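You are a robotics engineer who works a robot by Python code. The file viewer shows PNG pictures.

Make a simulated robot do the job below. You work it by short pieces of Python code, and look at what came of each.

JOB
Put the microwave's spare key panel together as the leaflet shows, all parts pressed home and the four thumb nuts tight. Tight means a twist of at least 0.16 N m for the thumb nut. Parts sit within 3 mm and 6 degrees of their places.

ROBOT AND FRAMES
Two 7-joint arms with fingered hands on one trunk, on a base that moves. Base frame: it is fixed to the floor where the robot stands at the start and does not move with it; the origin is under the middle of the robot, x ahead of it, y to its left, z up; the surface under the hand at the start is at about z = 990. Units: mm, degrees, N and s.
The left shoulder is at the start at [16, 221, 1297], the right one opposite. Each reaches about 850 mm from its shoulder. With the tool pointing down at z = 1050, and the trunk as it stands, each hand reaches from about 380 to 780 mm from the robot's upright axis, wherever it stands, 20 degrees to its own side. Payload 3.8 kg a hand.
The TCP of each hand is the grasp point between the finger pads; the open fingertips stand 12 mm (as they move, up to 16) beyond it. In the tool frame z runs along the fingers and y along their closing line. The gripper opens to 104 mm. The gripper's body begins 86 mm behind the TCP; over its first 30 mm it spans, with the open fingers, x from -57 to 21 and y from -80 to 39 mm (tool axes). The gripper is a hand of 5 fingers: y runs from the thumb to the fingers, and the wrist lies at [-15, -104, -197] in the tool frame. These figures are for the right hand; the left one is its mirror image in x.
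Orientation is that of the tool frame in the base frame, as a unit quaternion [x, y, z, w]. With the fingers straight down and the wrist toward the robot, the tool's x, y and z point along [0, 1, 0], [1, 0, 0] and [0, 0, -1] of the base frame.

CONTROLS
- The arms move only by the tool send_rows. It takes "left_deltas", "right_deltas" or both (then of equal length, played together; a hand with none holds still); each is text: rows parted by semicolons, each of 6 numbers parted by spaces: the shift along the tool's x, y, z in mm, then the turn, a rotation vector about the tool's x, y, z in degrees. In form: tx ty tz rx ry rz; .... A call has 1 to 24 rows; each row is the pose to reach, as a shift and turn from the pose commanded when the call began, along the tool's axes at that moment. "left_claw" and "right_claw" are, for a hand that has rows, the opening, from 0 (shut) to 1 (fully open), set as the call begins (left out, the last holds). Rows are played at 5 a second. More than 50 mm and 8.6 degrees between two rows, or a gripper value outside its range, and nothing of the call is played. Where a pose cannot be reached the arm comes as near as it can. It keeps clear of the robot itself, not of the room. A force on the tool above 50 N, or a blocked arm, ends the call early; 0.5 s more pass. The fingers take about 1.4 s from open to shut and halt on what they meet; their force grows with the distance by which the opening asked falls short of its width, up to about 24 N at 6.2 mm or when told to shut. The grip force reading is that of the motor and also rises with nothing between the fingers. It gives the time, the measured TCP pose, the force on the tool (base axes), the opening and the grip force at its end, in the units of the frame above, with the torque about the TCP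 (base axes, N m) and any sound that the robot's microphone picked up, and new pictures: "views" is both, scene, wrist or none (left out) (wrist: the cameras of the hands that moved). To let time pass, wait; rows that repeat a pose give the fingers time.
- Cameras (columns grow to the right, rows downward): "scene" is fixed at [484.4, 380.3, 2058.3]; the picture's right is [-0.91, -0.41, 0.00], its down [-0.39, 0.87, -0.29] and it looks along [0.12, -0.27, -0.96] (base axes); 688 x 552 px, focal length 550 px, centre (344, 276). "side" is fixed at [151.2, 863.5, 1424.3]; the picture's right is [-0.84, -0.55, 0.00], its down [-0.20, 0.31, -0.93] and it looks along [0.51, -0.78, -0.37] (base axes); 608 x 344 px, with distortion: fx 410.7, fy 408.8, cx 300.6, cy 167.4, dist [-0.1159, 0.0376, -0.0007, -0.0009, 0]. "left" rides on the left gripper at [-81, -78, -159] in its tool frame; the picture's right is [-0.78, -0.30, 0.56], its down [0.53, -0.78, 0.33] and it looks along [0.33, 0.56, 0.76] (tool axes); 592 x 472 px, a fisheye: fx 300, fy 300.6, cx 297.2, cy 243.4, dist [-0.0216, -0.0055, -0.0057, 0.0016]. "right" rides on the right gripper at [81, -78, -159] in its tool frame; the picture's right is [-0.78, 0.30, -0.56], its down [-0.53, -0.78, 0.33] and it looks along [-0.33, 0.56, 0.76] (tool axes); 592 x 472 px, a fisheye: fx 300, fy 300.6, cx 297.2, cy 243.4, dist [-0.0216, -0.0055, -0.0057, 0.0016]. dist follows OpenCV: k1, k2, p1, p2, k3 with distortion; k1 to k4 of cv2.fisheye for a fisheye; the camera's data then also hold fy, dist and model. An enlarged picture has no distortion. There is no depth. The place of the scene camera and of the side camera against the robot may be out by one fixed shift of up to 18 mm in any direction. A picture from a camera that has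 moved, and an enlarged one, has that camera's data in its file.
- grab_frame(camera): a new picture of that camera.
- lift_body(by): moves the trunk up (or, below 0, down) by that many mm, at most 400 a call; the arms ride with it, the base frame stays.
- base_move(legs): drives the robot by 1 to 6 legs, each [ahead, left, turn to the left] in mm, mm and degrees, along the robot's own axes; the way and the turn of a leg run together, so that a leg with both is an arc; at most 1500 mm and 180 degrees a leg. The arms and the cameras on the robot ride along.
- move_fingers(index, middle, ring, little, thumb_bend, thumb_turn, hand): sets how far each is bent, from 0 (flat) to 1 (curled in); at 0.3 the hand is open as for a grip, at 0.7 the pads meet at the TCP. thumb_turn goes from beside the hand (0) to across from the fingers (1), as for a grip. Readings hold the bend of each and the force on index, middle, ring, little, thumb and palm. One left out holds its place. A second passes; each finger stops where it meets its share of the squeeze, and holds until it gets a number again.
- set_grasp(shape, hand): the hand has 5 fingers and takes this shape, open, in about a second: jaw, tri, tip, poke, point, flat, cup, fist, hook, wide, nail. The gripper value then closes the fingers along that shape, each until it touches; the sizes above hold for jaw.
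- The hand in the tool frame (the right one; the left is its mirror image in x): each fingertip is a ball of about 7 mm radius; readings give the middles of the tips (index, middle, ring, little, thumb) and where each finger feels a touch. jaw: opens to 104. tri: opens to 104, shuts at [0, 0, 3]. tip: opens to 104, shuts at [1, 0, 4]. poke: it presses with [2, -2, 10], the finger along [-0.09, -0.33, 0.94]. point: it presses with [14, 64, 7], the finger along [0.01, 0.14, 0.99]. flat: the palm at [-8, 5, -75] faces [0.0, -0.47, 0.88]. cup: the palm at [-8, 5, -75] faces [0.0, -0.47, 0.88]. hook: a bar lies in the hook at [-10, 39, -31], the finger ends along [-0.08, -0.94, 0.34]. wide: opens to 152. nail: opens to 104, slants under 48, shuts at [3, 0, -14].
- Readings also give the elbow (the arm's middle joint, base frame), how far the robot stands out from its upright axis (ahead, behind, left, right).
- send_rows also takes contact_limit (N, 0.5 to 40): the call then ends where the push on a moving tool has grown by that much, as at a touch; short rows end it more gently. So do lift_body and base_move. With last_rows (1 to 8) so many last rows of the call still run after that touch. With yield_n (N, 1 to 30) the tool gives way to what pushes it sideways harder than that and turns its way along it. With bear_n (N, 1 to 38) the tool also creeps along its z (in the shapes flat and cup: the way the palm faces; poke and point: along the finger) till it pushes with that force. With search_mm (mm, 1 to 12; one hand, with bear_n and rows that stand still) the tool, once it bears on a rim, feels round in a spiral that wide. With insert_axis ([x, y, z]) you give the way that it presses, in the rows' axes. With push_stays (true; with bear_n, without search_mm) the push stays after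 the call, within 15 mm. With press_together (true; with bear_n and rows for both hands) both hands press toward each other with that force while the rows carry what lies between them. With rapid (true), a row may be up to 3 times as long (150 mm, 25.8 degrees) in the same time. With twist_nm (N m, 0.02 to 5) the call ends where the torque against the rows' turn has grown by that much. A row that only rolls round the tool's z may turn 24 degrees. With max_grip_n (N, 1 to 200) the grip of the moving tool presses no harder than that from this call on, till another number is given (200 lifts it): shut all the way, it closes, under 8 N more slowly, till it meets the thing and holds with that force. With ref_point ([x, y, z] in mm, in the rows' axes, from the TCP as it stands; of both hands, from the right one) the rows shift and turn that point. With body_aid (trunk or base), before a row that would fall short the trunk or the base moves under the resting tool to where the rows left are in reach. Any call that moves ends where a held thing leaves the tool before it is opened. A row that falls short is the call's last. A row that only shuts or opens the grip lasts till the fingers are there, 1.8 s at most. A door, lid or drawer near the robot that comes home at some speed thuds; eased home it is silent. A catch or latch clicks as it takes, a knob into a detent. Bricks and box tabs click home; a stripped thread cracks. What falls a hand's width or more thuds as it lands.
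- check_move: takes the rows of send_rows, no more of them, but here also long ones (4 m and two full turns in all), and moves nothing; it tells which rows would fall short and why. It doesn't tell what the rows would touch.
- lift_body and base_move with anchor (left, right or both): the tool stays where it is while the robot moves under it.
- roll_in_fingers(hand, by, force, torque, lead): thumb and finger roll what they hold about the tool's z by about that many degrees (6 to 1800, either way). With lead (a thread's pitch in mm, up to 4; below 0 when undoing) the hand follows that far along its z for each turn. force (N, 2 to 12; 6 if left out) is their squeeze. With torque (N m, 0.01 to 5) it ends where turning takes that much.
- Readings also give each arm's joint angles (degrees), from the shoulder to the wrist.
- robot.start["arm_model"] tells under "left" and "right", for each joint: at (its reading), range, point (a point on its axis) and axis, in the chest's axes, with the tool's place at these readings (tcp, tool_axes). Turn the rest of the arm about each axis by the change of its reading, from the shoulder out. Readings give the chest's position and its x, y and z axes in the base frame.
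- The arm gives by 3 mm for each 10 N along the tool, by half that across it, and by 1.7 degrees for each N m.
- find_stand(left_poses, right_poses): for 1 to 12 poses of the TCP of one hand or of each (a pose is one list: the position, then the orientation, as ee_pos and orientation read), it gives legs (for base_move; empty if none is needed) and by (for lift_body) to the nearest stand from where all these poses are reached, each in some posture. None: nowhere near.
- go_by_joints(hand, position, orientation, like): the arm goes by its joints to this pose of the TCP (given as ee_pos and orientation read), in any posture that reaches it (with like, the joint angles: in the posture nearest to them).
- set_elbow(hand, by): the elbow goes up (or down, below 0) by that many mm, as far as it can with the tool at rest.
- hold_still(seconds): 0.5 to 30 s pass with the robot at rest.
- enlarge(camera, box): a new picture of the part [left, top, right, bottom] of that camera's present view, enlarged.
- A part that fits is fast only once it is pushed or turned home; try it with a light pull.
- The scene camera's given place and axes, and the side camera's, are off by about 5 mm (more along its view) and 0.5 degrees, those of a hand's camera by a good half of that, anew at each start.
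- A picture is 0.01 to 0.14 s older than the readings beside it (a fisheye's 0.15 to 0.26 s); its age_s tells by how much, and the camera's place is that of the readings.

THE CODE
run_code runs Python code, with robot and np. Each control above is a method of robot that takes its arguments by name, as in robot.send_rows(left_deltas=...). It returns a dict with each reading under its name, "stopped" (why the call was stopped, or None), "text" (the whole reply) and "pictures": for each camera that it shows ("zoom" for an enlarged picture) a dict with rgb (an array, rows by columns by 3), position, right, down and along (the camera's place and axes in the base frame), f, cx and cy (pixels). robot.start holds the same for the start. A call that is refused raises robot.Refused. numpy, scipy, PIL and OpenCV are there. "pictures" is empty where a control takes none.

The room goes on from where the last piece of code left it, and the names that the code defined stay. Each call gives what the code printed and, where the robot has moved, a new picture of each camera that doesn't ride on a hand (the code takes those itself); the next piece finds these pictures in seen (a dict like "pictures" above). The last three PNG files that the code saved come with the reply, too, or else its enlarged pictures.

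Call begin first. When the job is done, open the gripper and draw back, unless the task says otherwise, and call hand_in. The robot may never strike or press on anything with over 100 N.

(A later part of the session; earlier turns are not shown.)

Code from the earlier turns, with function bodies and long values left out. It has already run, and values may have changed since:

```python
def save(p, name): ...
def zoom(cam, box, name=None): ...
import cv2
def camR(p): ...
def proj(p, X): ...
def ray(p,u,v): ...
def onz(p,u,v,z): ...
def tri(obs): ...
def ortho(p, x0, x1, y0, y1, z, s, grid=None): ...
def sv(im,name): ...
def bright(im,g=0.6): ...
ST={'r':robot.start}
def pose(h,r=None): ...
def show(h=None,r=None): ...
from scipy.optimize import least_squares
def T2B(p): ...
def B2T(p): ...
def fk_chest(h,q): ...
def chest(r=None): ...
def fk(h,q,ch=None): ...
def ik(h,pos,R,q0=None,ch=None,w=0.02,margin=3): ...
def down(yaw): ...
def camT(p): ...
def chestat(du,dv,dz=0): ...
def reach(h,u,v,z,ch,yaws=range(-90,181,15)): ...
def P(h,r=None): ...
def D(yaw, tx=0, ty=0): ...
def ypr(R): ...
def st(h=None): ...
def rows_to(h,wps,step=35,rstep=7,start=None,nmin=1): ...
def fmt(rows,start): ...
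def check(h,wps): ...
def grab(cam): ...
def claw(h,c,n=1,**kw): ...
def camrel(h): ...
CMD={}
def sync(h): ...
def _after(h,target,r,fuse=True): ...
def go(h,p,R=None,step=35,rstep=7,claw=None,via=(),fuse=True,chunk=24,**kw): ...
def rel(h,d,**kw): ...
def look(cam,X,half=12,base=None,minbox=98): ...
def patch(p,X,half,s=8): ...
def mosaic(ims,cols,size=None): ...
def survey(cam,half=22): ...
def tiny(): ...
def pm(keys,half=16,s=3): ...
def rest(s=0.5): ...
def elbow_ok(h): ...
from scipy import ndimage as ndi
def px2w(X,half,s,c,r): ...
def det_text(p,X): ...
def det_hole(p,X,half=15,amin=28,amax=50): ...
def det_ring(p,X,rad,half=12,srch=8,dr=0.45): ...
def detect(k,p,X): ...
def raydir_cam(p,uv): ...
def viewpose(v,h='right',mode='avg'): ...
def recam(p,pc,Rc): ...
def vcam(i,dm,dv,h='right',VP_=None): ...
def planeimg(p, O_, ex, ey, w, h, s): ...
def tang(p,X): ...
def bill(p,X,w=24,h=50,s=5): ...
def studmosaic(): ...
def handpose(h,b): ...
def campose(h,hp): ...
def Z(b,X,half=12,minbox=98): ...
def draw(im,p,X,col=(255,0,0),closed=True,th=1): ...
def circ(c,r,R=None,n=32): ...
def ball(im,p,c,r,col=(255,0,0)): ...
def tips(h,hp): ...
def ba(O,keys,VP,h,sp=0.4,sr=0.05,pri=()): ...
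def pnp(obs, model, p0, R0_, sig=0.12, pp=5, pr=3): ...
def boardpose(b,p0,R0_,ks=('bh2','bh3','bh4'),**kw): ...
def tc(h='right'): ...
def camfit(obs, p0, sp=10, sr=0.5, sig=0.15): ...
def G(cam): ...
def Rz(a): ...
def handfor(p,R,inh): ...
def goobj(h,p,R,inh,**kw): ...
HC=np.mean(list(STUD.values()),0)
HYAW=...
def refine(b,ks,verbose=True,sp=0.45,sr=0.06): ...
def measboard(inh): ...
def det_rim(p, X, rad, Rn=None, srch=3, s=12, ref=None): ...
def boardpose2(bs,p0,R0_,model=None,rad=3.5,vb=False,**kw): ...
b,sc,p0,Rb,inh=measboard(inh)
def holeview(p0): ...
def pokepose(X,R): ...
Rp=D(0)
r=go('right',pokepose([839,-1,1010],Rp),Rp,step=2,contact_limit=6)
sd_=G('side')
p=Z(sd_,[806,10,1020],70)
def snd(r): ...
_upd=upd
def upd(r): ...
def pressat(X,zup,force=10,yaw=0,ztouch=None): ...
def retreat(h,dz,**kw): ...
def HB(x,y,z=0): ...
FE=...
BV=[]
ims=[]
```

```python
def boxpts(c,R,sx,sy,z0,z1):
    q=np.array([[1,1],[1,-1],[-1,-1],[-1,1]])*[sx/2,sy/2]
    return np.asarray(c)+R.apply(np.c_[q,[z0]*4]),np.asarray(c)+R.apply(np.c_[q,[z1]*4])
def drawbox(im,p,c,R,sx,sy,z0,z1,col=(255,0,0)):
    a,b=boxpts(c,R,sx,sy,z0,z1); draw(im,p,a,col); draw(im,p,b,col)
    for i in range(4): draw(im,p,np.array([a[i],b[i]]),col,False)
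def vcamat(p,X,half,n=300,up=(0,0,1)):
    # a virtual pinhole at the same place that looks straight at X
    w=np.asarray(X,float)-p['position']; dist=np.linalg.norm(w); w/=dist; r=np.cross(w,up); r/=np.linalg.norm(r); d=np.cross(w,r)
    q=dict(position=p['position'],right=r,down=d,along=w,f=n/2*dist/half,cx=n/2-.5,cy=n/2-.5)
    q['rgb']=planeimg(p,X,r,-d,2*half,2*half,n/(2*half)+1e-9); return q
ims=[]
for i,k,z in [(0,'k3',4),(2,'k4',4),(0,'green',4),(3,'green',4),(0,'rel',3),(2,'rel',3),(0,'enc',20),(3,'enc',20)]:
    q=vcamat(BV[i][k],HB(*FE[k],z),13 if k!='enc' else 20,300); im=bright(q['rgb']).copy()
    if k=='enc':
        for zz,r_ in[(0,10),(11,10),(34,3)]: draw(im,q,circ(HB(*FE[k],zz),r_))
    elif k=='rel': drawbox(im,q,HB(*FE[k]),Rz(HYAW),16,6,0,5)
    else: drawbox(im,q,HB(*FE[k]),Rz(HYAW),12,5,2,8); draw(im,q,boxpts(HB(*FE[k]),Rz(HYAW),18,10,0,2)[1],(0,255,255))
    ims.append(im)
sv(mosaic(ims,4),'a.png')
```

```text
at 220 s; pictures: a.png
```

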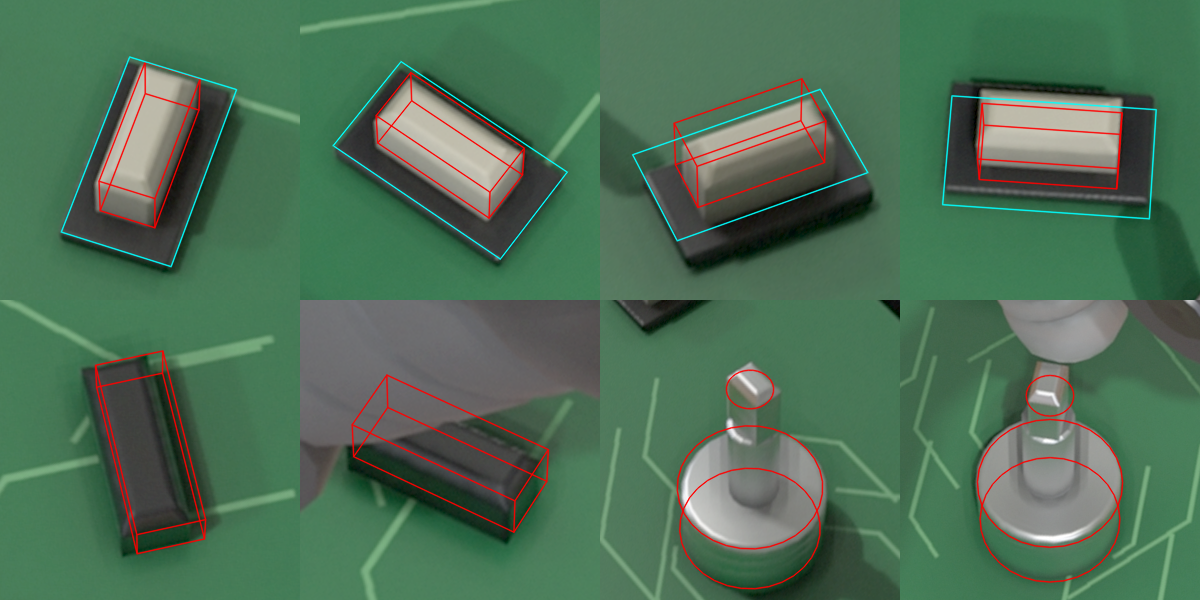

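```python
def chbox(sx,sy,z0,z1,ch=0,chb=0):
    V=[]
    for a in(-1,1):
        for b_ in(-1,1):
            V+=[[a*(sx/2-chb),b_*(sy/2-chb),z0],[a*sx/2,b_*sy/2,z0+chb],[a*sx/2,b_*sy/2,z1-ch],[a*(sx/2-ch),b_*(sy/2-ch),z1]]
    return np.unique(np.array(V,float),axis=0) if False else np.array(V,float)
def cyl(r,z0,z1,n=32): return np.r_[circ([0,0,z0],r,n=n),circ([0,0,z1],r,n=n)]
def hull_idx(uv): return cv2.convexHull(uv.astype(np.float32),returnPoints=False,clockwise=False).ravel()
def fitsil(views,vfun,x0,sig,feat,searches=(2,1,.5),thr=8,ds=0.7,noise=0.12,skip=None):
    x0=np.array(x0,float); x=x0.copy(); sig=np.array(sig,float); Fs=[cv2.GaussianBlur(feat(np.asarray(p['rgb']).astype(np.float32)),(0,0),0.8) for p in views]
    for srch in searches:
        V=vfun(x); C=[]
        for p,F in zip(views,Fs):
            uv=proj(p,V); idx=hull_idx(uv); ctr=uv[idx].mean(0); k=p['f']/np.linalg.norm(V.mean(0)-p['position']); c=[]
            for a,b_ in zip(idx,np.roll(idx,-1)):
                L=np.linalg.norm(uv[b_]-uv[a])
                if L<1e-3: continue
                e=(uv[b_]-uv[a])/L; n=np.array([e[1],-e[0]]); n*=np.sign(n@(uv[a]-ctr)); m=max(1,int(L/k/ds))
                if L/k<ds*.3: continue
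                for t in (np.arange(m)+.5)/m:
                    q=proj(p,V[a]*(1-t)+V[b_]*t)[0]
                    if skip is not None and skip(p,q): continue
                    ss=np.arange(-srch-.3,srch+.3,.04); pts=(q+np.outer(ss*k,n)).astype(np.float32)
                    if pts.min()<1 or pts[:,0].max()>F.shape[1]-2 or pts[:,1].max()>F.shape[0]-2: continue
                    pr=cv2.remap(F,pts[None,:,0],pts[None,:,1],cv2.INTER_LINEAR)[0]; g=pr[:-10]-pr[10:]; s2=ss[5:-5]
                    g=ndi.gaussian_filter1d(g,2); j=np.argmax(g*np.exp(-.5*(s2/(1.5*srch))**2))
                    if g[j]>thr and 0<j<len(g)-1: c.append((a,b_,t,q+n*s2[j]*k,n/k))
            if c: C.append((p,)+tuple(np.array(z) for z in zip(*c)))
        if not C: return x,None,0,C
        def f(x):
            V=vfun(x); return np.r_[np.concatenate([((proj(p,V[a]*(1-t[:,None])+V[b_]*t[:,None])-q)*n).sum(1) for p,a,b_,t,q,n in C])/noise,(x-x0)/sig]
        def loss(z):
            n=len(z)-len(x); rho=np.empty((3,len(z))); rho[0]=np.log1p(z);rho[1]=1/(1+z);rho[2]=-1/(1+z)**2; rho[0,n:]=z[n:];rho[1,n:]=1;rho[2,n:]=0; return rho
        s=least_squares(f,x,loss=loss); x=s.x; res=s.fun[:-len(x)]*noise
    return x,float(np.median(np.abs(res))),int((np.abs(res)<.25).sum()),C
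def drawsil(im,p,V,col=(255,0,0)): draw(im,p,V[hull_idx(proj(p,V))],col)
fR=lambda im: im[...,0]
fNG=lambda im: 3*(im[...,0]-im[...,1])
STEM={}
vis={'k1':[0,1],'k2':[0,1,2],'k3':[0,1,2],'k4':[0,1,2],'k5':[0,1,2],'k6':[0,1,2],'red':[1,2,3],'green':[0,1,2,3]}
for k,vs in vis.items():
    vf=lambda x:HB(x[0],x[1],x[2])+Rz(HYAW).apply(chbox(x[3],x[4],2,x[5],1))
    x,res,n,C=fitsil([BV[i][k] for i in vs],vf,[*FE[k],0,12,5,8],[3,3,.15,1,1,.5],fR); print(k,np.round(x,2),round(res,2),n); STEM[k]=x
for k,vs,dim in [('rel',[0,1],(16,6,5)),('disp',[0,1],(32,6,5))]:
    vf=lambda x:HB(x[0],x[1],x[2])+Rz(HYAW).apply(chbox(x[3],x[4],0,x[5],1))
    x,res,n,C=fitsil([BV[i][k] for i in vs],vf,[*FE[k],0,*dim],[3,3,.05,3,1,.3],fNG); print(k,np.round(x,2),round(res,2),n); STEM[k]=x
vf=lambda x:HB(x[0],x[1],x[2])+cyl(x[3],0,x[4])
x,res,n,C=fitsil([BV[i]['enc'] for i in range(4)],vf,[*FE['enc'],0,10,11],[3,3,.3,1,1],fNG); print('enc',np.round(x,2),round(res,2),n)
```

```text
k1 [ 17.62 -43.63  -0.09  12.27   5.07   7.56] 0.08 108
k2 [-17.43 -43.72  -0.18  12.04   5.07   8.11] 0.05 178
k3 [ 17.46 -14.7   -0.07  12.02   5.03   8.11] 0.07 167
k4 [-17.45 -14.69  -0.03  12.02   5.04   8.11] 0.06 184
k5 [17.44 14.23 -0.08 11.96  5.08  8.23] 0.05 175
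k6 [-17.5   14.17   0.01  11.98   5.07   8.26] 0.04 193
red [ 17.7  100.25  -0.48  12.03   3.52   7.99] 0.05 98
green [-17.38 100.26  -0.2   12.03   3.51   7.96] 0.08 186
rel [  0.2  -69.24  -0.    16.33   8.4    4.8 ] 0.08 136
disp [  0.28 -97.28  -0.01  32.47   7.49   4.48] 0.05 227
enc [ 0.13 56.15 -1.35  9.96 12.26] 0.1 218
at 220 s; pictures: none, as the robot has not moved
```

```python
fDark=lambda im: -im[...,1]+0.3*im[...,0]
for k,vs,dim in [('rel',[0,1],(16,6,5)),('disp',[0,1],(32,6,5))]:
    vf=lambda x:HB(x[0],x[1],x[2])+Rz(HYAW).apply(chbox(x[3],x[4],0,x[5],1))
    x,res,n,C=fitsil([BV[i][k] for i in vs],vf,[0,STEM[k][1]+.7,0,*dim],[3,3,.05,3,1,.3],lambda im:np.clip(-im[...,1]+im[...,2],-14,0)*4,searches=(1,.6,.4)); print(k,np.round(x,2),round(res,2),n); STEM[k]=x
ims=[]
for i,k,z in [(1,'red',4),(2,'red',4),(3,'red',4),(3,'green',4),(0,'rel',3),(2,'rel',3),(0,'disp',3),(1,'disp',3)]:
    x=STEM[k]; q=vcamat(BV[i][k],HB(x[0],x[1],z),12 if k!='disp' else 18,300); im=bright(q['rgb']).copy()
    drawsil(im,q,HB(x[0],x[1],x[2])+Rz(HYAW).apply(chbox(x[3],x[4],2 if z==4 else 0,x[5],1))); ims.append(im)
sv(mosaic(ims,4),'a.png')
```

```text
rel [  0.37 -68.6    0.    15.43   6.8    4.96] 0.02 82
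disp [  0.18 -96.68   0.01  31.79   6.1    4.92] 0.02 148
at 220 s; pictures: a.png
```

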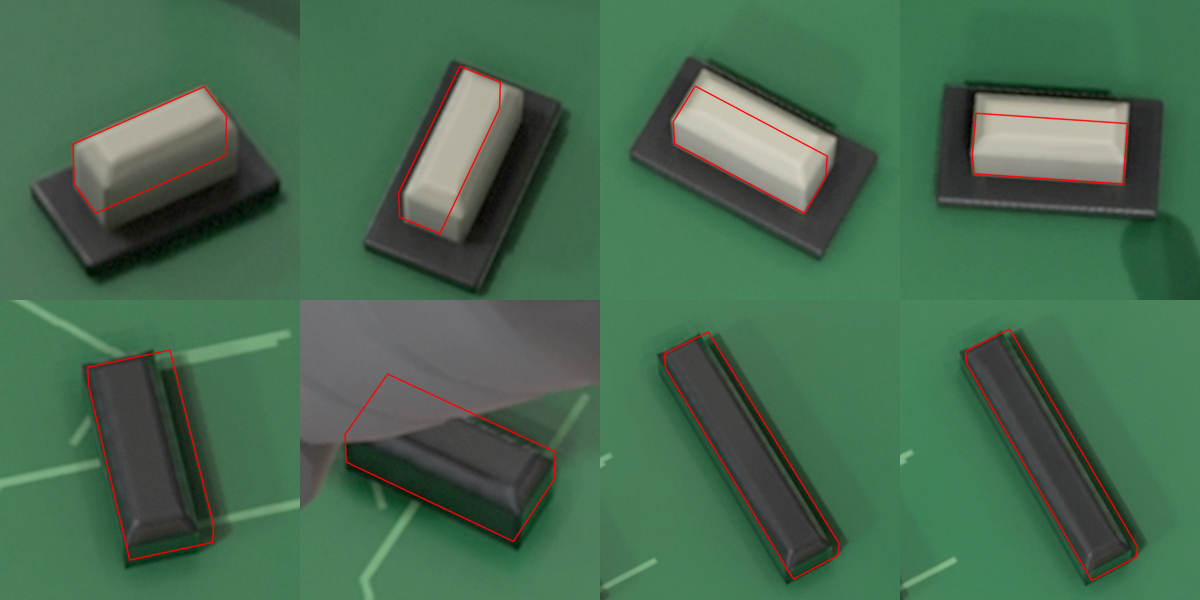

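```python
for k in ['red','green']:
    vf=lambda x:HB(x[0],x[1],x[2])+Rz(HYAW).apply(chbox(x[3],x[4],2,x[5],1))
    x,res,n,C=fitsil([BV[i][k] for i in vis[k]],vf,[FE[k][0],99.5,0,12,5,8],[3,3,.15,.1,.1,.2],fR,searches=(.7,.5,.4)); print(k,np.round(x,2),round(res,2),n); STEM[k]=x
for k,vs,dim,y0 in [('rel',[0,1,2],(16,5,5),-67.7),('disp',[0,1],(32,5,5),-96.3)]:
    vf=lambda x:HB(x[0],x[1],x[2])+Rz(HYAW).apply(chbox(x[3],x[4],x[5]-1.01,x[5],1))
    x,res,n,C=fitsil([BV[i][k] for i in vs],vf,[0,y0,0,*dim],[3,3,.05,3,1,.7],lambda im:200*(im[...,0]+5)/(im[...,1]+5),searches=(1,.6,.4)); print(k,np.round(x,2),round(res,2),n); STEM[k]=x
ims=[]
for i,k,z in [(2,'red',4),(0,'rel',3),(2,'rel',3),(0,'disp',3)]:
    x=STEM[k]; q=vcamat(BV[i][k],HB(x[0],x[1],z),12 if k!='disp' else 18,300); im=bright(q['rgb']).copy()
    drawsil(im,q,HB(x[0],x[1],x[2])+Rz(HYAW).apply(chbox(x[3],x[4],2 if z==4 else 0,x[5],1))); ims.append(im)
sv(mosaic(ims,4),'a.png')
```

```text
red [17.71 99.47 -0.56 12.02  5.02  8.11] 0.06 129
green [-17.37  99.41  -0.3   12.04   5.17   8.08] 0.06 229
rel [  0.09 -67.68   0.    15.47   5.16   5.44] 0.06 148
disp [  0.56 -96.12  -0.    31.61   5.86   4.23] 0.02 215
at 220 s; pictures: a.png
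```

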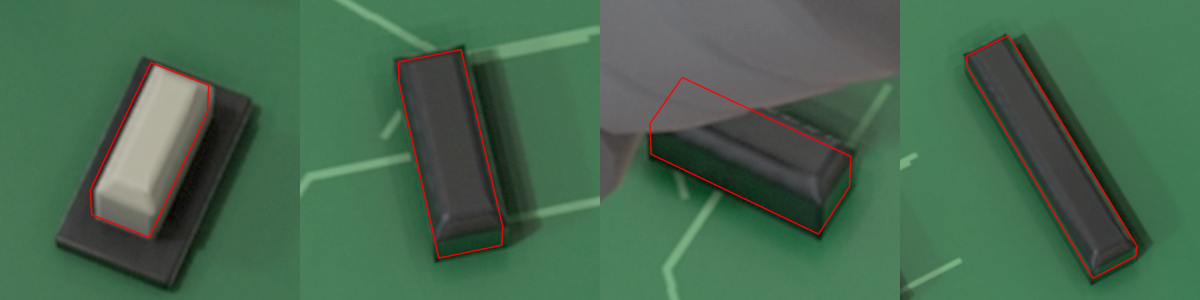

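```python
TG={'k1':(17.5,-43.7),'k2':(-17.5,-43.7),'k3':(17.5,-14.7),'k4':(-17.5,-14.7),'k5':(17.5,14.25),'k6':(-17.5,14.25),'red':(17.6,99.45),'green':(-17.4,99.45),'rel':(0.1,-67.7),'disp':(0.2,-96.1),'enc':(0.1,56.2)}
PT={'S1':[551,-29,1003],'S2':[665,-282,1003],'S3':[644,-335,1003],'S4':[563,-287,1003],'K3':[530,46,1005],'K4':[503,-65,1005],'K5':[545,-131,1005],'K6':[722,-318,1005],'red':[503,-300,1005],'knob':[558,-82,1005],'n4':[525,-235,1003],'K1':[903,93,1005],'K2':[897,38,1005],'relay':[802,275,1003],'display':[858,200,1003],'green':[533,375,1005]}
PV=[]
def psurvey(ks,lms=('n3','t1','t2','t3','t4','t7','t8')):
    rest(); b=refine(G('right'),lms); d={k:Z(b,PT[k],24) for k in ks}; d['base']=b; PV.append(d); return d
go('right',[720,0,1100],D(20),chunk=6)
go('right',[640,-30,1100],D(60),chunk=5); st('right'); d=psurvey(['S1','K3','K4','K5','knob']); sv(bright(d['base']['rgb']),'a.png')
go('right',[660,-170,1110],D(30),chunk=4); st('right'); print(ST['r']['stands out']); d=psurvey(['S1','K3','K4','K5','knob','n4','S2','S3','S4','red','K6']); sv(bright(d['base']['rgb']),'b.png')
```

```text
right T[ 641.1  -29.5 1099.8] yaw 60.0 lean[ 0.1 -0.1] F[0.5 0.3 0. ] M[ 0.03  0.03 -0.01] w 0.0 ff [0.1, 0.0, 0.0, 0.0, 0.0, 0.1] J[ 32  72 -22 112  98 -73 -32] elb[ 310 -252 1222]
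refine [ 0.54  0.55  0.74  0.05  0.05 -0.01] [0.12 0.48 0.16 0.19 0.39]
ELBOW right [ 256. -272. 1313.]
Traceback (most recent call last):
  File "code53", line 9, in <module>
    go('right',[660,-170,1110],D(30),chunk=4); st('right'); print(ST['r']['stands out']); d=psurvey(['S1','K3','K4','K5','knob','n4','S2','S3','S4','red','K6']); sv(bright(d['base']['rgb']),'b.png')
    ~~^^^^^^^^^^^^^^^^^^^^^^^^^^^^^^^^^^^^^^^
  File "code16", line 31, in go
    if not elbow_ok(h) and rows: raise RuntimeError('elbow')
                                 ^^^^^^^^^^^^^^^^^^^^^^^^^^^
RuntimeError: elbow
at 227 s; pictures: scene, side, a.png
```

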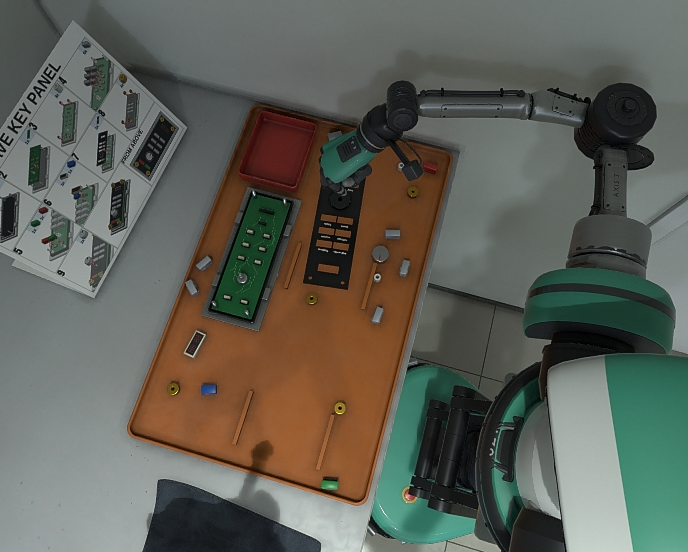

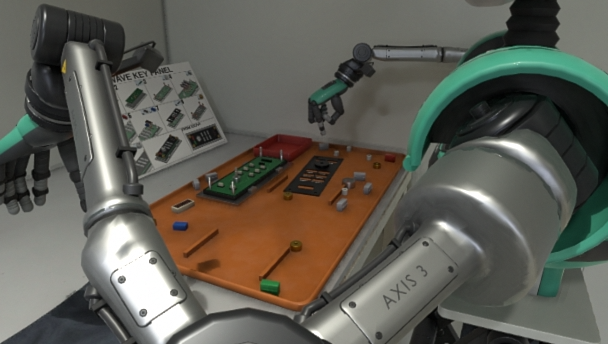

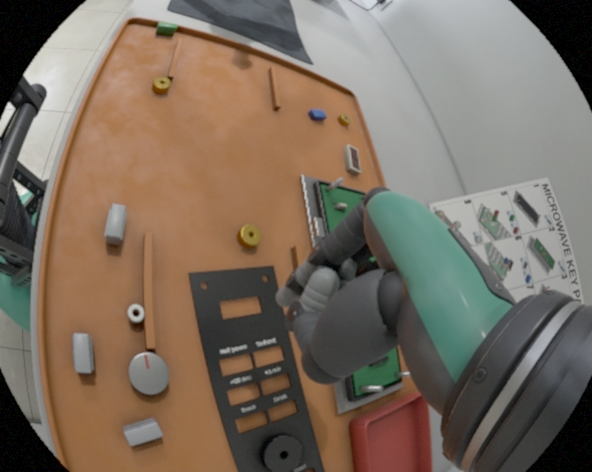

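```python
st('right'); print(ST['r']['stands out'],B2T(ST['r']['robot x, y, heading'][:2]+[0]),B2T(ST['r']['chest position']))
d=psurvey(['S1','K3','K4','K5','knob','n4','S2','S3','S4','red','K6']); b=d['base']; sv(bright(b['rgb']),'a.png')
p=Z(b,[620,-320,997],110)
sv(bright(ortho(p,480,780,-400,-220,993,3.5,20)),'b.png')
sc=G('scene'); p=Z(sc,[620,-320,997],150); sv(bright(ortho(p,420,800,-400,-220,993,3,20)),'c.png')
```

```text
right T[ 654.1 -142.3 1109.2] yaw 35.7 lean[-0.2  0.1] F[-0.3  0.1  0.8] M[ 0.01 -0.   -0.01] w 0.0 ff [0.1, 0.0, 0.0, 0.0, 0.1, 0.0] J[ 19  94 -18 106 109 -54 -26] elb[ 256 -272 1313]
[562.0, 346.0, 560.0, 574.0] [214.688 238.543   0.   ] [ 192.374  243.597 1298.   ]
refine [0.63 0.02 0.68 0.03 0.04 0.09] [0.3  0.15 0.17 0.17 0.13 0.51 0.23]
Traceback (most recent call last):
  File "code54", line 5, in <module>
    sv(bright(ortho(p,480,780,-400,-220,993,3.5,20)),'b.png')
              ~~~~~^^^^^^^^^^^^^^^^^^^^^^^^^^^^^^^^
  File "code7", line 45, in ortho
    uv=proj(p,np.stack([X.ravel(),Y.ravel(),np.full(X.size,z)],1)).astype(np.float32).reshape(H,W,2)
       ~~~~^^^^^^^^^^^^^^^^^^^^^^^^^^^^^^^^^^^^^^^^^^^^^^^^^^^^^^^
  File "code7", line 10, in proj
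    c=(X-np.asarray(p['position']))@camR(p).T
                    ~^^^^^^^^^^^^
TypeError: 'NoneType' object is not subscriptable
at 227 s; pictures: scene, side, a.png
```

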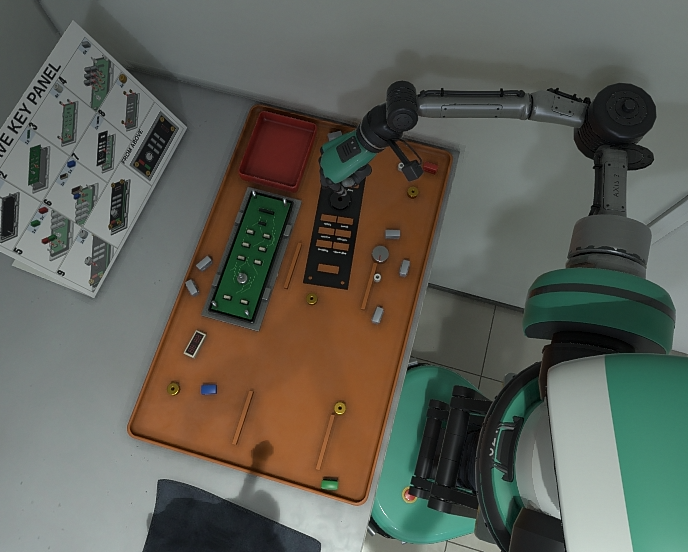

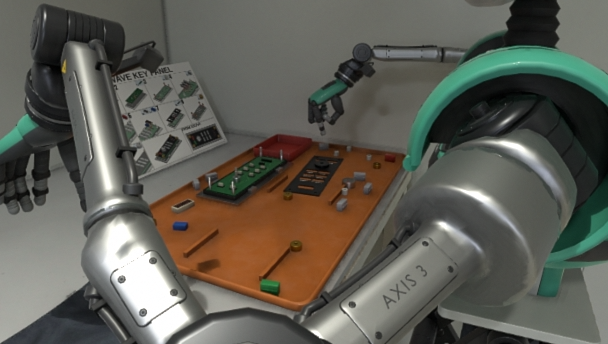

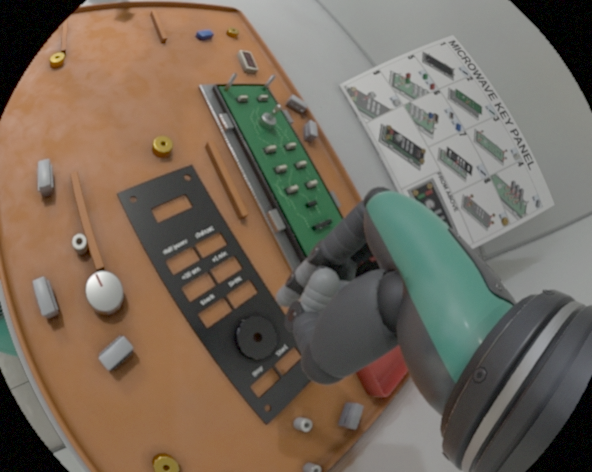

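```python
def elbow_ok(h):
    e=B2T(ST['r'][h+'_elbow']); out=ST['r']['stands out'][3]; vb=B2T(ST['r']['chest position'])[1]
    bad=(e[2]<1080 and e[0]>365) or vb-out<WALLG[0]
    if bad: print('ELBOW',h,np.round(e),round(vb-out))
    return not bad
WALLG=[-345]
go('right',[680,-170,1110],D(-15),chunk=4); st('right'); print(ST['r']['stands out'])
d=psurvey(['S1','K3','K4','K5','knob','n4','S2','S3','S4','red','K6']); b=d['base']; sv(bright(b['rgb']),'a.png')
p=Z(b,[620,-320,997],110)
sv(bright(ortho(p,480,780,-400,-220,993,3.5,20)),'b.png')
```

```text
right T[ 680.2 -170.5 1109.2] yaw -15.2 lean[-0.4 -0.1] F[0.2 0.4 0.3] M[ 0.    0.03 -0.01] w 0.0 ff [0.0, 0.0, 0.0, 0.0, 0.0, 0.0] J[ 15  84  -9 114  62 -69  43] elb[ 269 -268 1270]
[561.0, 346.0, 559.0, 578.0]
refine [-0.02 -0.22 -0.17 -0.02  0.02  0.01] [0.1  0.12 0.1  0.11 0.13 0.3 ]
at 230 s; pictures: scene, side, a.png, b.png
```

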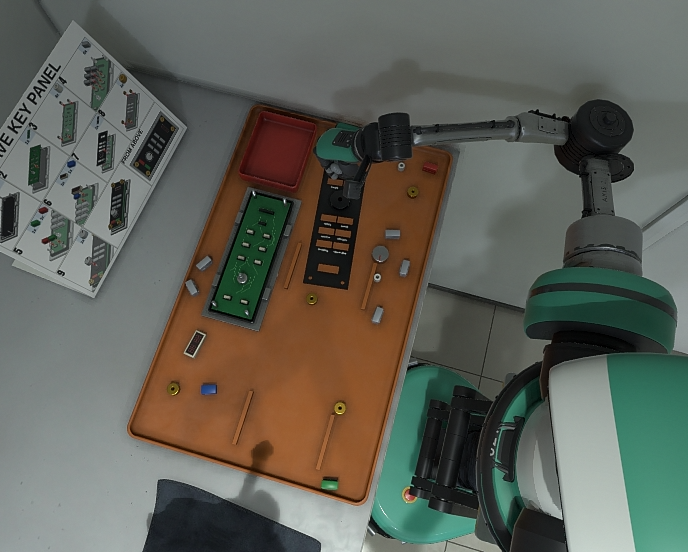

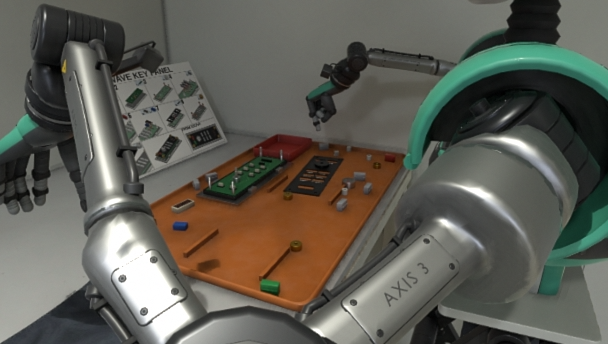

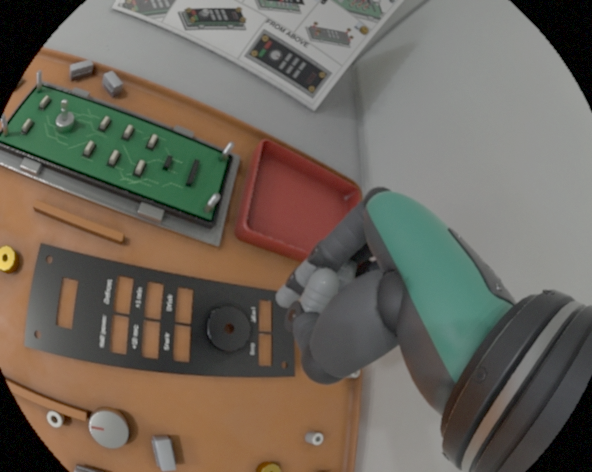

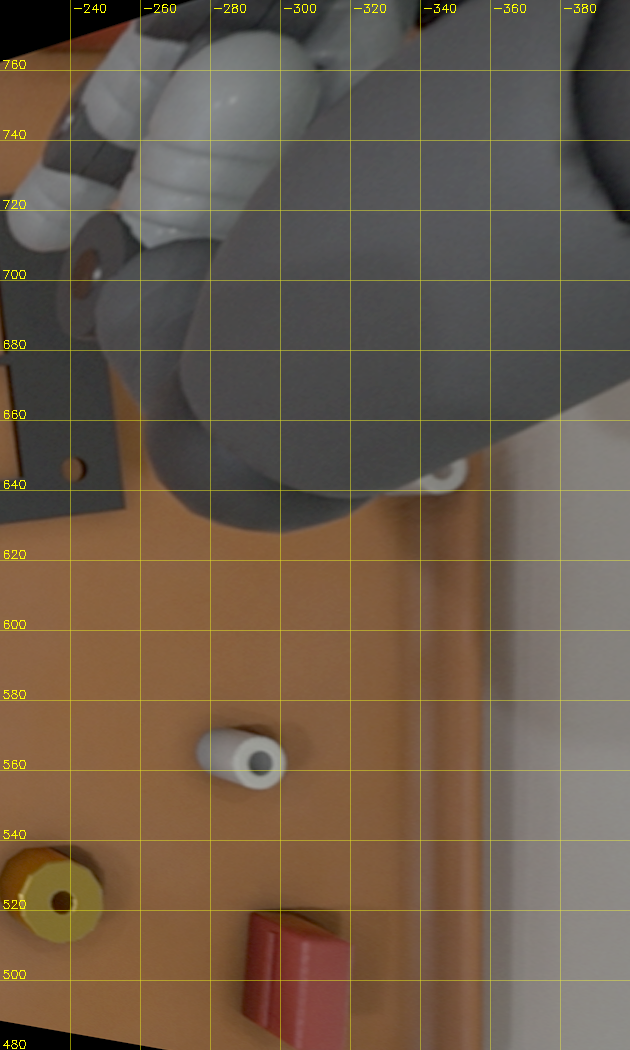

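```python
fNO=lambda im: 200*(im[...,2]+4)/(im[...,0]+4)   # not orange
ZT=996.6
def vs(k,idx=None): return [d[k] for i,d in enumerate(PV) if d.get(k) is not None and (idx is None or i in idx)]
ims=[]
for k in ['S1','S4','S2','S3','K3','K4','K5','knob','red','K6','n4']:
    for i,d in enumerate(PV):
        if d.get(k) is not None:
            q=vcamat(d[k],PT[k],22,200); im=bright(q['rgb']).copy(); cv2.putText(im,f'{k} {i}',(2,12),0,.45,(255,255,0),1); ims.append(im)
sv(mosaic(ims,6),'a.png')
```

```text
at 230 s; pictures: a.png
```

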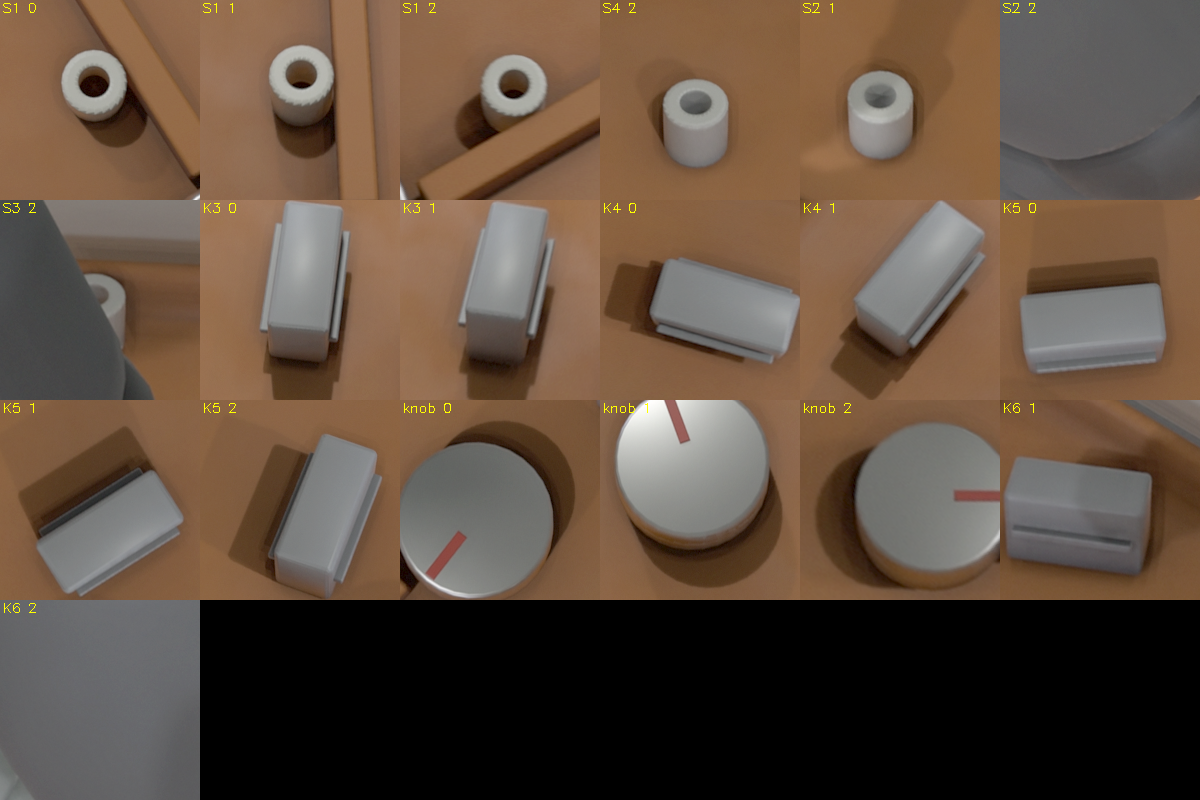

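```python
def guess(p,X,q_half,n,uv,z):
    q=vcamat(p,X,q_half,n); return onz(q,uv[0],uv[1],z)
# spacer S1 from its top ring in three views
obs=[]
for i,uv in [(0,(94,81)),(1,(101,73)),(2,(114,84))]:
    q=vcamat(PV[i]['S1'],PT['S1'],22,200); obs.append((q,*uv))
X,e=tri(obs); print('S1 top',X,e)
vf=lambda x:np.array([x[0],x[1],0])+cyl(x[2],x[3],x[4])
x,res,n,C=fitsil(vs('S1'),vf,[X[0],X[1],7,ZT,X[2]],[2,2,1,1,1],fNO); print('S1',x,res,n); S1=x
for k,i,uv in [('S4',2,(96,102)),('S2',1,(81,96))]:
    X=guess(PV[i][k],PT[k],22,200,uv,S1[4]); x,res,n,C=fitsil([PV[i][k]],vf,[X[0],X[1],*S1[2:]],[2,2,.3,.7,.1],fNO); print(k,x,res,n); PT[k]=np.r_[x[:2],1003]
PT['S1']=np.r_[S1[:2],1003]
def keyv(x): return np.array([x[0],x[1],x[2]])+Rz(x[3]).apply(chbox(x[4],x[5],0,x[6],1.2))
ims=[]
for k,i,uv,yw in [('K5',2,(126,100),14),('K3',1,(115,55),88),('K4',1,(120,60),92)]:
    X=guess(PV[i][k],PT[k],22,200,uv,1015); x,res,n,C=fitsil(vs(k),keyv,[X[0],X[1],ZT,yw,31,13,19],[3,3,.3,10,2,1,2],fNO,searches=(3,2,1,.5)); print(k,x,res,n)
    for p in vs(k):
        q=vcamat(p,[x[0],x[1],1006],22,240); im=bright(q['rgb']).copy(); drawbox(im,q,x[:3],Rz(x[3]),x[4],x[5],0,x[6]); ims.append(im)
sv(mosaic(ims,4),'a.png')
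sv(bright(ortho(PV[0]['S1'],535,580,-50,-5,1006.6,10,5)),'b.png')
```

```text
S1 top [ 551.581  -25.723 1010.353] [0.07, 0.18, 0.11]
S1 [ 551.523  -25.755    7.105  996.566 1009.374] 0.044276712077117475 286
S4 [ 565.76  -281.088    7.048  996.144 1009.382] 0.008968330396817109 100
S2 [ 666.078 -276.349    7.08   996.045 1009.385] 0.0381119369351155 89
K5 [ 545.441 -123.973  996.093   14.178   29.737   12.836   20.245] 0.05375102609980937 330
K3 [532.156  49.689 996.896  86.207  29.473  13.881  20.026] 0.08247847615315922 181
K4 [503.033 -59.138 999.206  89.057  30.212  11.97   17.33 ] 0.0795995643592851 262
at 230 s; pictures: a.png, b.png
```

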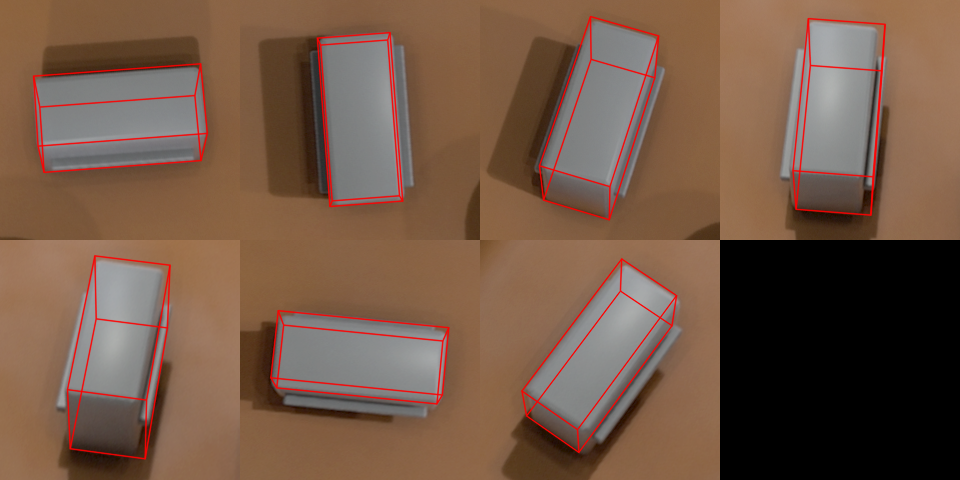

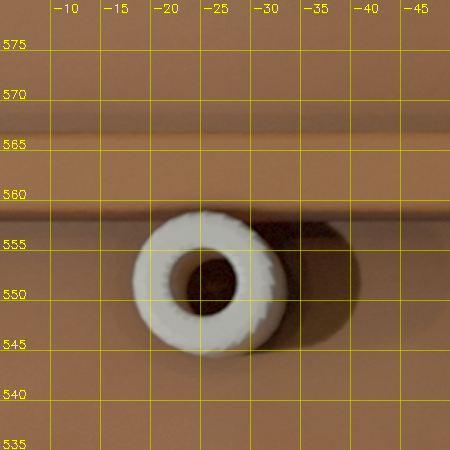

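```python
ZT=996.3
def shape(sh,c_=None,h='right'):
    upd(robot.set_grasp(shape=sh,hand=h))
    if c_ is not None: claw(h,c_,2)
go('right',[640,-60,1100],D(30),chunk=5); shape('tip',0.27)
go('right',[551,-25.8,1070],D(90),chunk=5); st('right')
go('right',[551,-25.8,1035],D(90)); rest(); st('right'); tc()
b=refine(G('right'),['n3','t1','t2','t4']); p=Z(b,PT['S1'],25)
def spv(x): return np.array([x[0],x[1],0])+cyl(7.05,ZT,1010.2)
x,res,n,C=fitsil([p],spv,PT['S1'][:2],[2,2],fNO); print(x,res,n,'hand',b['hp'][0],CMD['right'][0])
p=Z(b,PT['S1']+[0,0,15],35); im=bright(p['rgb']).copy(); drawsil(im,p,spv(x))
for t_ in tips('right',b['hp'])[[0,4]]: ball(im,p,t_,7,(0,255,0))
sv(im,'a.png')
```

```text
right T[ 552.   -25.2 1069.8] yaw 90.1 lean[-0.  -0.1] F[-0.2  0.4  0. ] M[-0.02  0.    0.  ] w 28.0 ff [0.0, 0.1, 0.0, 0.0, 0.1, 0.0] J[ 18  86 -20 119 118 -72 -66] elb[ 266 -269 1273]
right T[ 550.7  -26.5 1035.4] yaw 90.3 lean[-0.1 -0.1] F[ 0.1  0.2 -0.4] M[-0.03 -0.01  0.01] w 28.0 ff [0.0, 0.1, 0.0, 0.1, 0.0, 0.0] J[ 15  84 -22 118 115 -69 -68] elb[ 270 -267 1263]
 w 28.0 ff [0.0, 0.1, 0.0, 0.1, 0.0, 0.0] touch None tips [[0.1, 20.7, 3.9], [-9.0, -2.5, -46.8], [-0.4, -21.2, 2.9]] F [ 0.05 -0.11  0.36]
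refine [-0.53  0.06  0.04  0.03  0.02  0.11] [0.7  0.24 0.07 0.19]
[550.259 -28.12 ] 0.010844137602219917 1 hand [ 550.094  -25.859 1035.453] [ 551.021  -25.945 1035.   ]
at 239 s; pictures: scene, side, a.png
```

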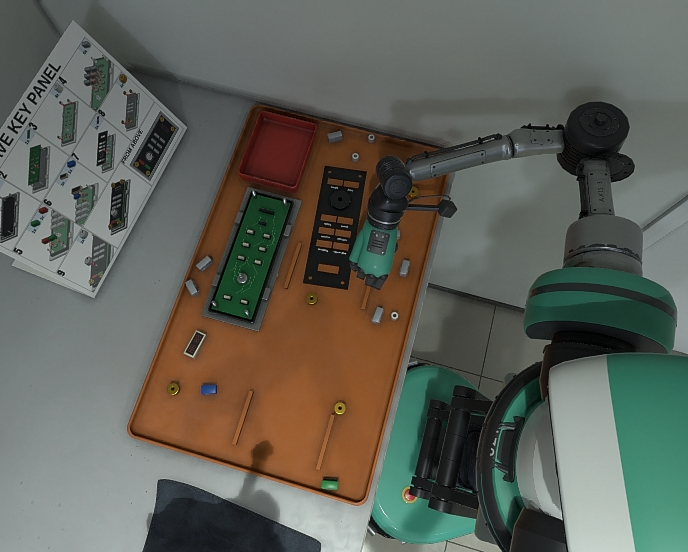

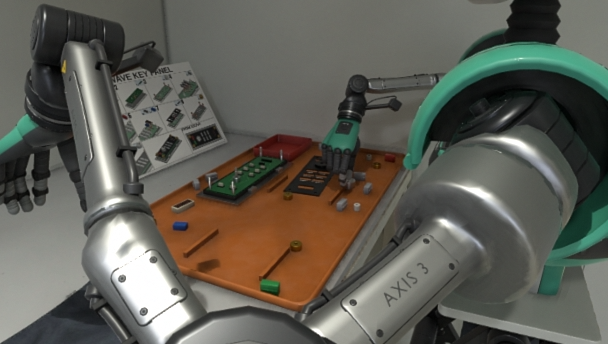

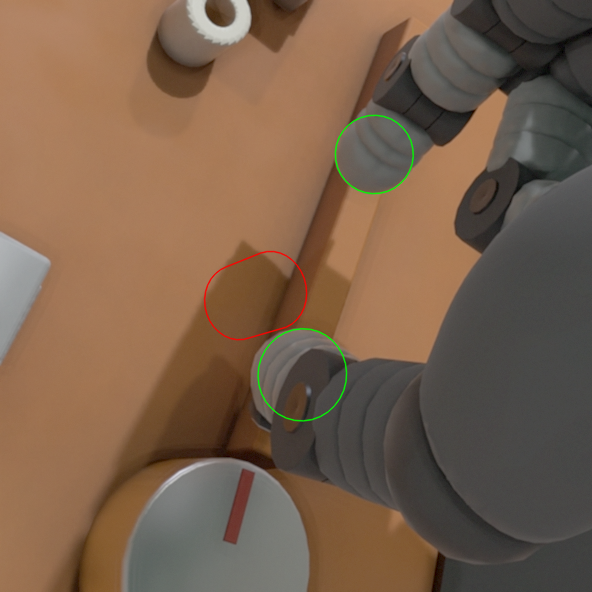

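```python
go('right',[551,-25.8,1070],D(90)); rest()
sc=G('scene'); X=onz(sc,395,315,1008); print(X)
for it in range(2):
    b=refine(G('right'),['n3','t1','t2','t4'],False); p=Z(b,[X[0],X[1],1003],25)
    d=det_rim(p,[X[0],X[1],1010.3],3.5,srch=6); print(d)
    x,res,n,C=fitsil([p],spv,d[0][:2],[2,2],fNO); print(x,res,n)
    if it==0: rest(1.5)
q=vcamat(p,[x[0],x[1],1003],25,400); im=bright(q['rgb']).copy(); drawsil(im,q,spv(x)); sv(im,'a.png'); sv(bright(b['rgb']),'b.png')
```

```text
[ 498.68    40.225 1008.   ]
(array([ 499.259,   40.663, 1010.3  ]), 14.264617919921875, 3.8227086396320344, 60)
[499.255  40.569] 0.20220403036321904 29
(array([ 499.244,   40.94 , 1010.3  ]), 14.062175750732422, 3.832434662597408, 60)
[499.138  40.74 ] 0.20485234713170647 32
at 242 s; pictures: scene, side, a.png, b.png
```

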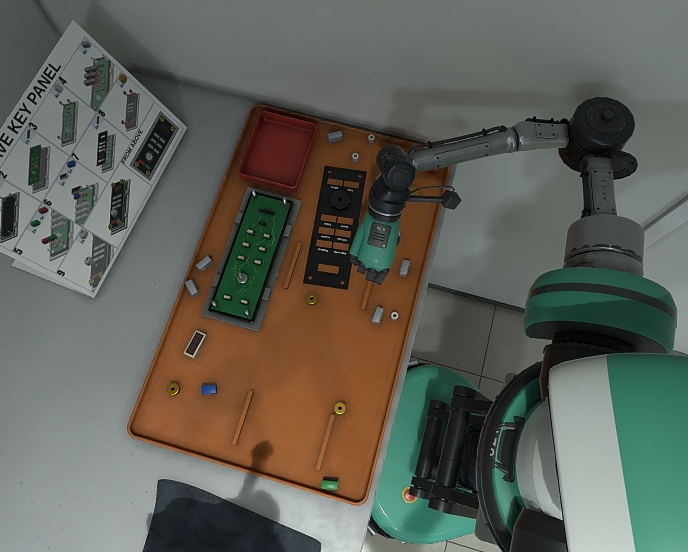

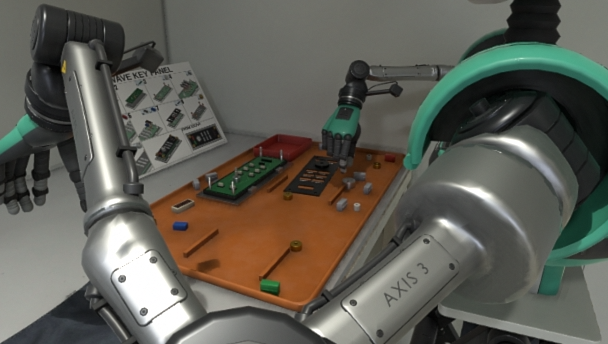

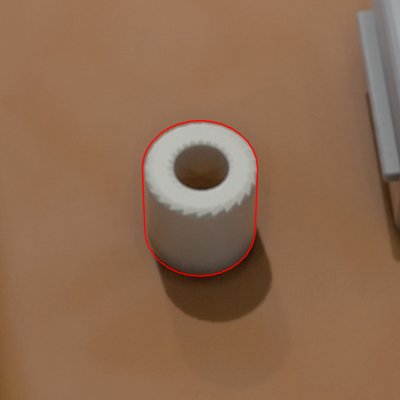

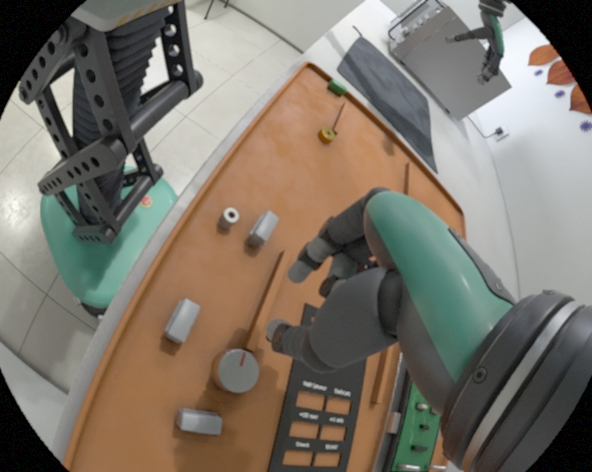

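```python
def pick_at(xy,z,yaw,open_,grip,off=(0,0),R=None,zup=1060,h='right'):
    R=R or D(yaw); c=np.array([xy[0],xy[1],z],float)-R.apply([off[0],off[1],0])
    go(h,[c[0],c[1],zup],R,chunk=5,claw=open_)
    go(h,c+[0,0,22],R,step=15)
    return c,R
shape('tri',0.27)
c,R=pick_at([499.2,40.7],1008.8,90,0.27,6,off=(-0.3,1.2)); rest(); st('right')
b=refine(G('right'),['n3','t1','t2','t4']); p=Z(b,[499.2,40.7,1003],25); x,res,n,C=fitsil([p],spv,[499.2,40.7],[2,2],fNO); print(x,res,n,'hand',b['hp'][0],CMD['right'][0])
corr=np.r_[x-[499.2,40.7],0]+(CMD['right'][0]-b['hp'][0]); print(corr)
r=go('right',c+corr,R,step=4,contact_limit=3,fuse=False); st('right')
r=claw('right',0.0,3,max_grip_n=6); rest(); tc()
r=rel('right',[0,0,30],step=6); rest(); tc()
b=G('right'); p=Z(b,b['hp'][0],22); sv(bright(p['rgb']),'a.png')
```

```text
right T[ 499.3   39.1 1029.6] yaw 90.3 lean[-0.1 -0.1] F[-0.  -0.3 -0.3] M[-0.   -0.01  0.  ] w 28.4 ff [0.1, 0.0, 0.0, 0.0, 0.0, 0.0] J[ 12  88 -24 133 110 -58 -57] elb[ 259 -270 1282]
refine [-0.09 -0.1  -0.18 -0.01 -0.02  0.01] [0.02]
[498.811  40.346] 0.07842390607014282 47 hand [ 498.794   38.907 1030.486] [ 498.973   39.422 1030.575]
[-0.21   0.161  0.089]
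right T[ 497.7   39.9 1009.1] yaw 90.3 lean[-0.1 -0.1] F[-0.1 -0.2 -0.1] M[ 0.02  0.04 -0.02] w 28.4 ff [0.1, 0.1, 0.1, 0.0, 0.0, 0.1] J[ 10  86 -26 132 106 -57 -58] elb[ 266 -269 1269]
 w 6.0 ff [2.3, 3.4, 0.1, 0.0, 4.5, 0.0] touch [[3.8, 5.0, 4.3], [-6.4, 6.0, 4.3], None, None, [0.0, -6.5, 2.9]] tips [[8.2, 9.0, 3.5], [-7.6, 10.0, 3.8], [0.7, -11.9, 3.0]] F [-0.34  0.02  0.19]
 w 6.0 ff [2.3, 3.4, 0.0, 0.1, 4.5, 0.1] touch [[4.1, 4.5, 3.9], [-6.5, 5.6, 4.3], None, None, [0.2, -5.7, 2.5]] tips [[8.2, 9.0, 3.5], [-7.6, 10.0, 3.8], [0.7, -11.9, 3.0]] F [-0.04 -0.26  0.17]
at 253 s; pictures: scene, side, a.png
```

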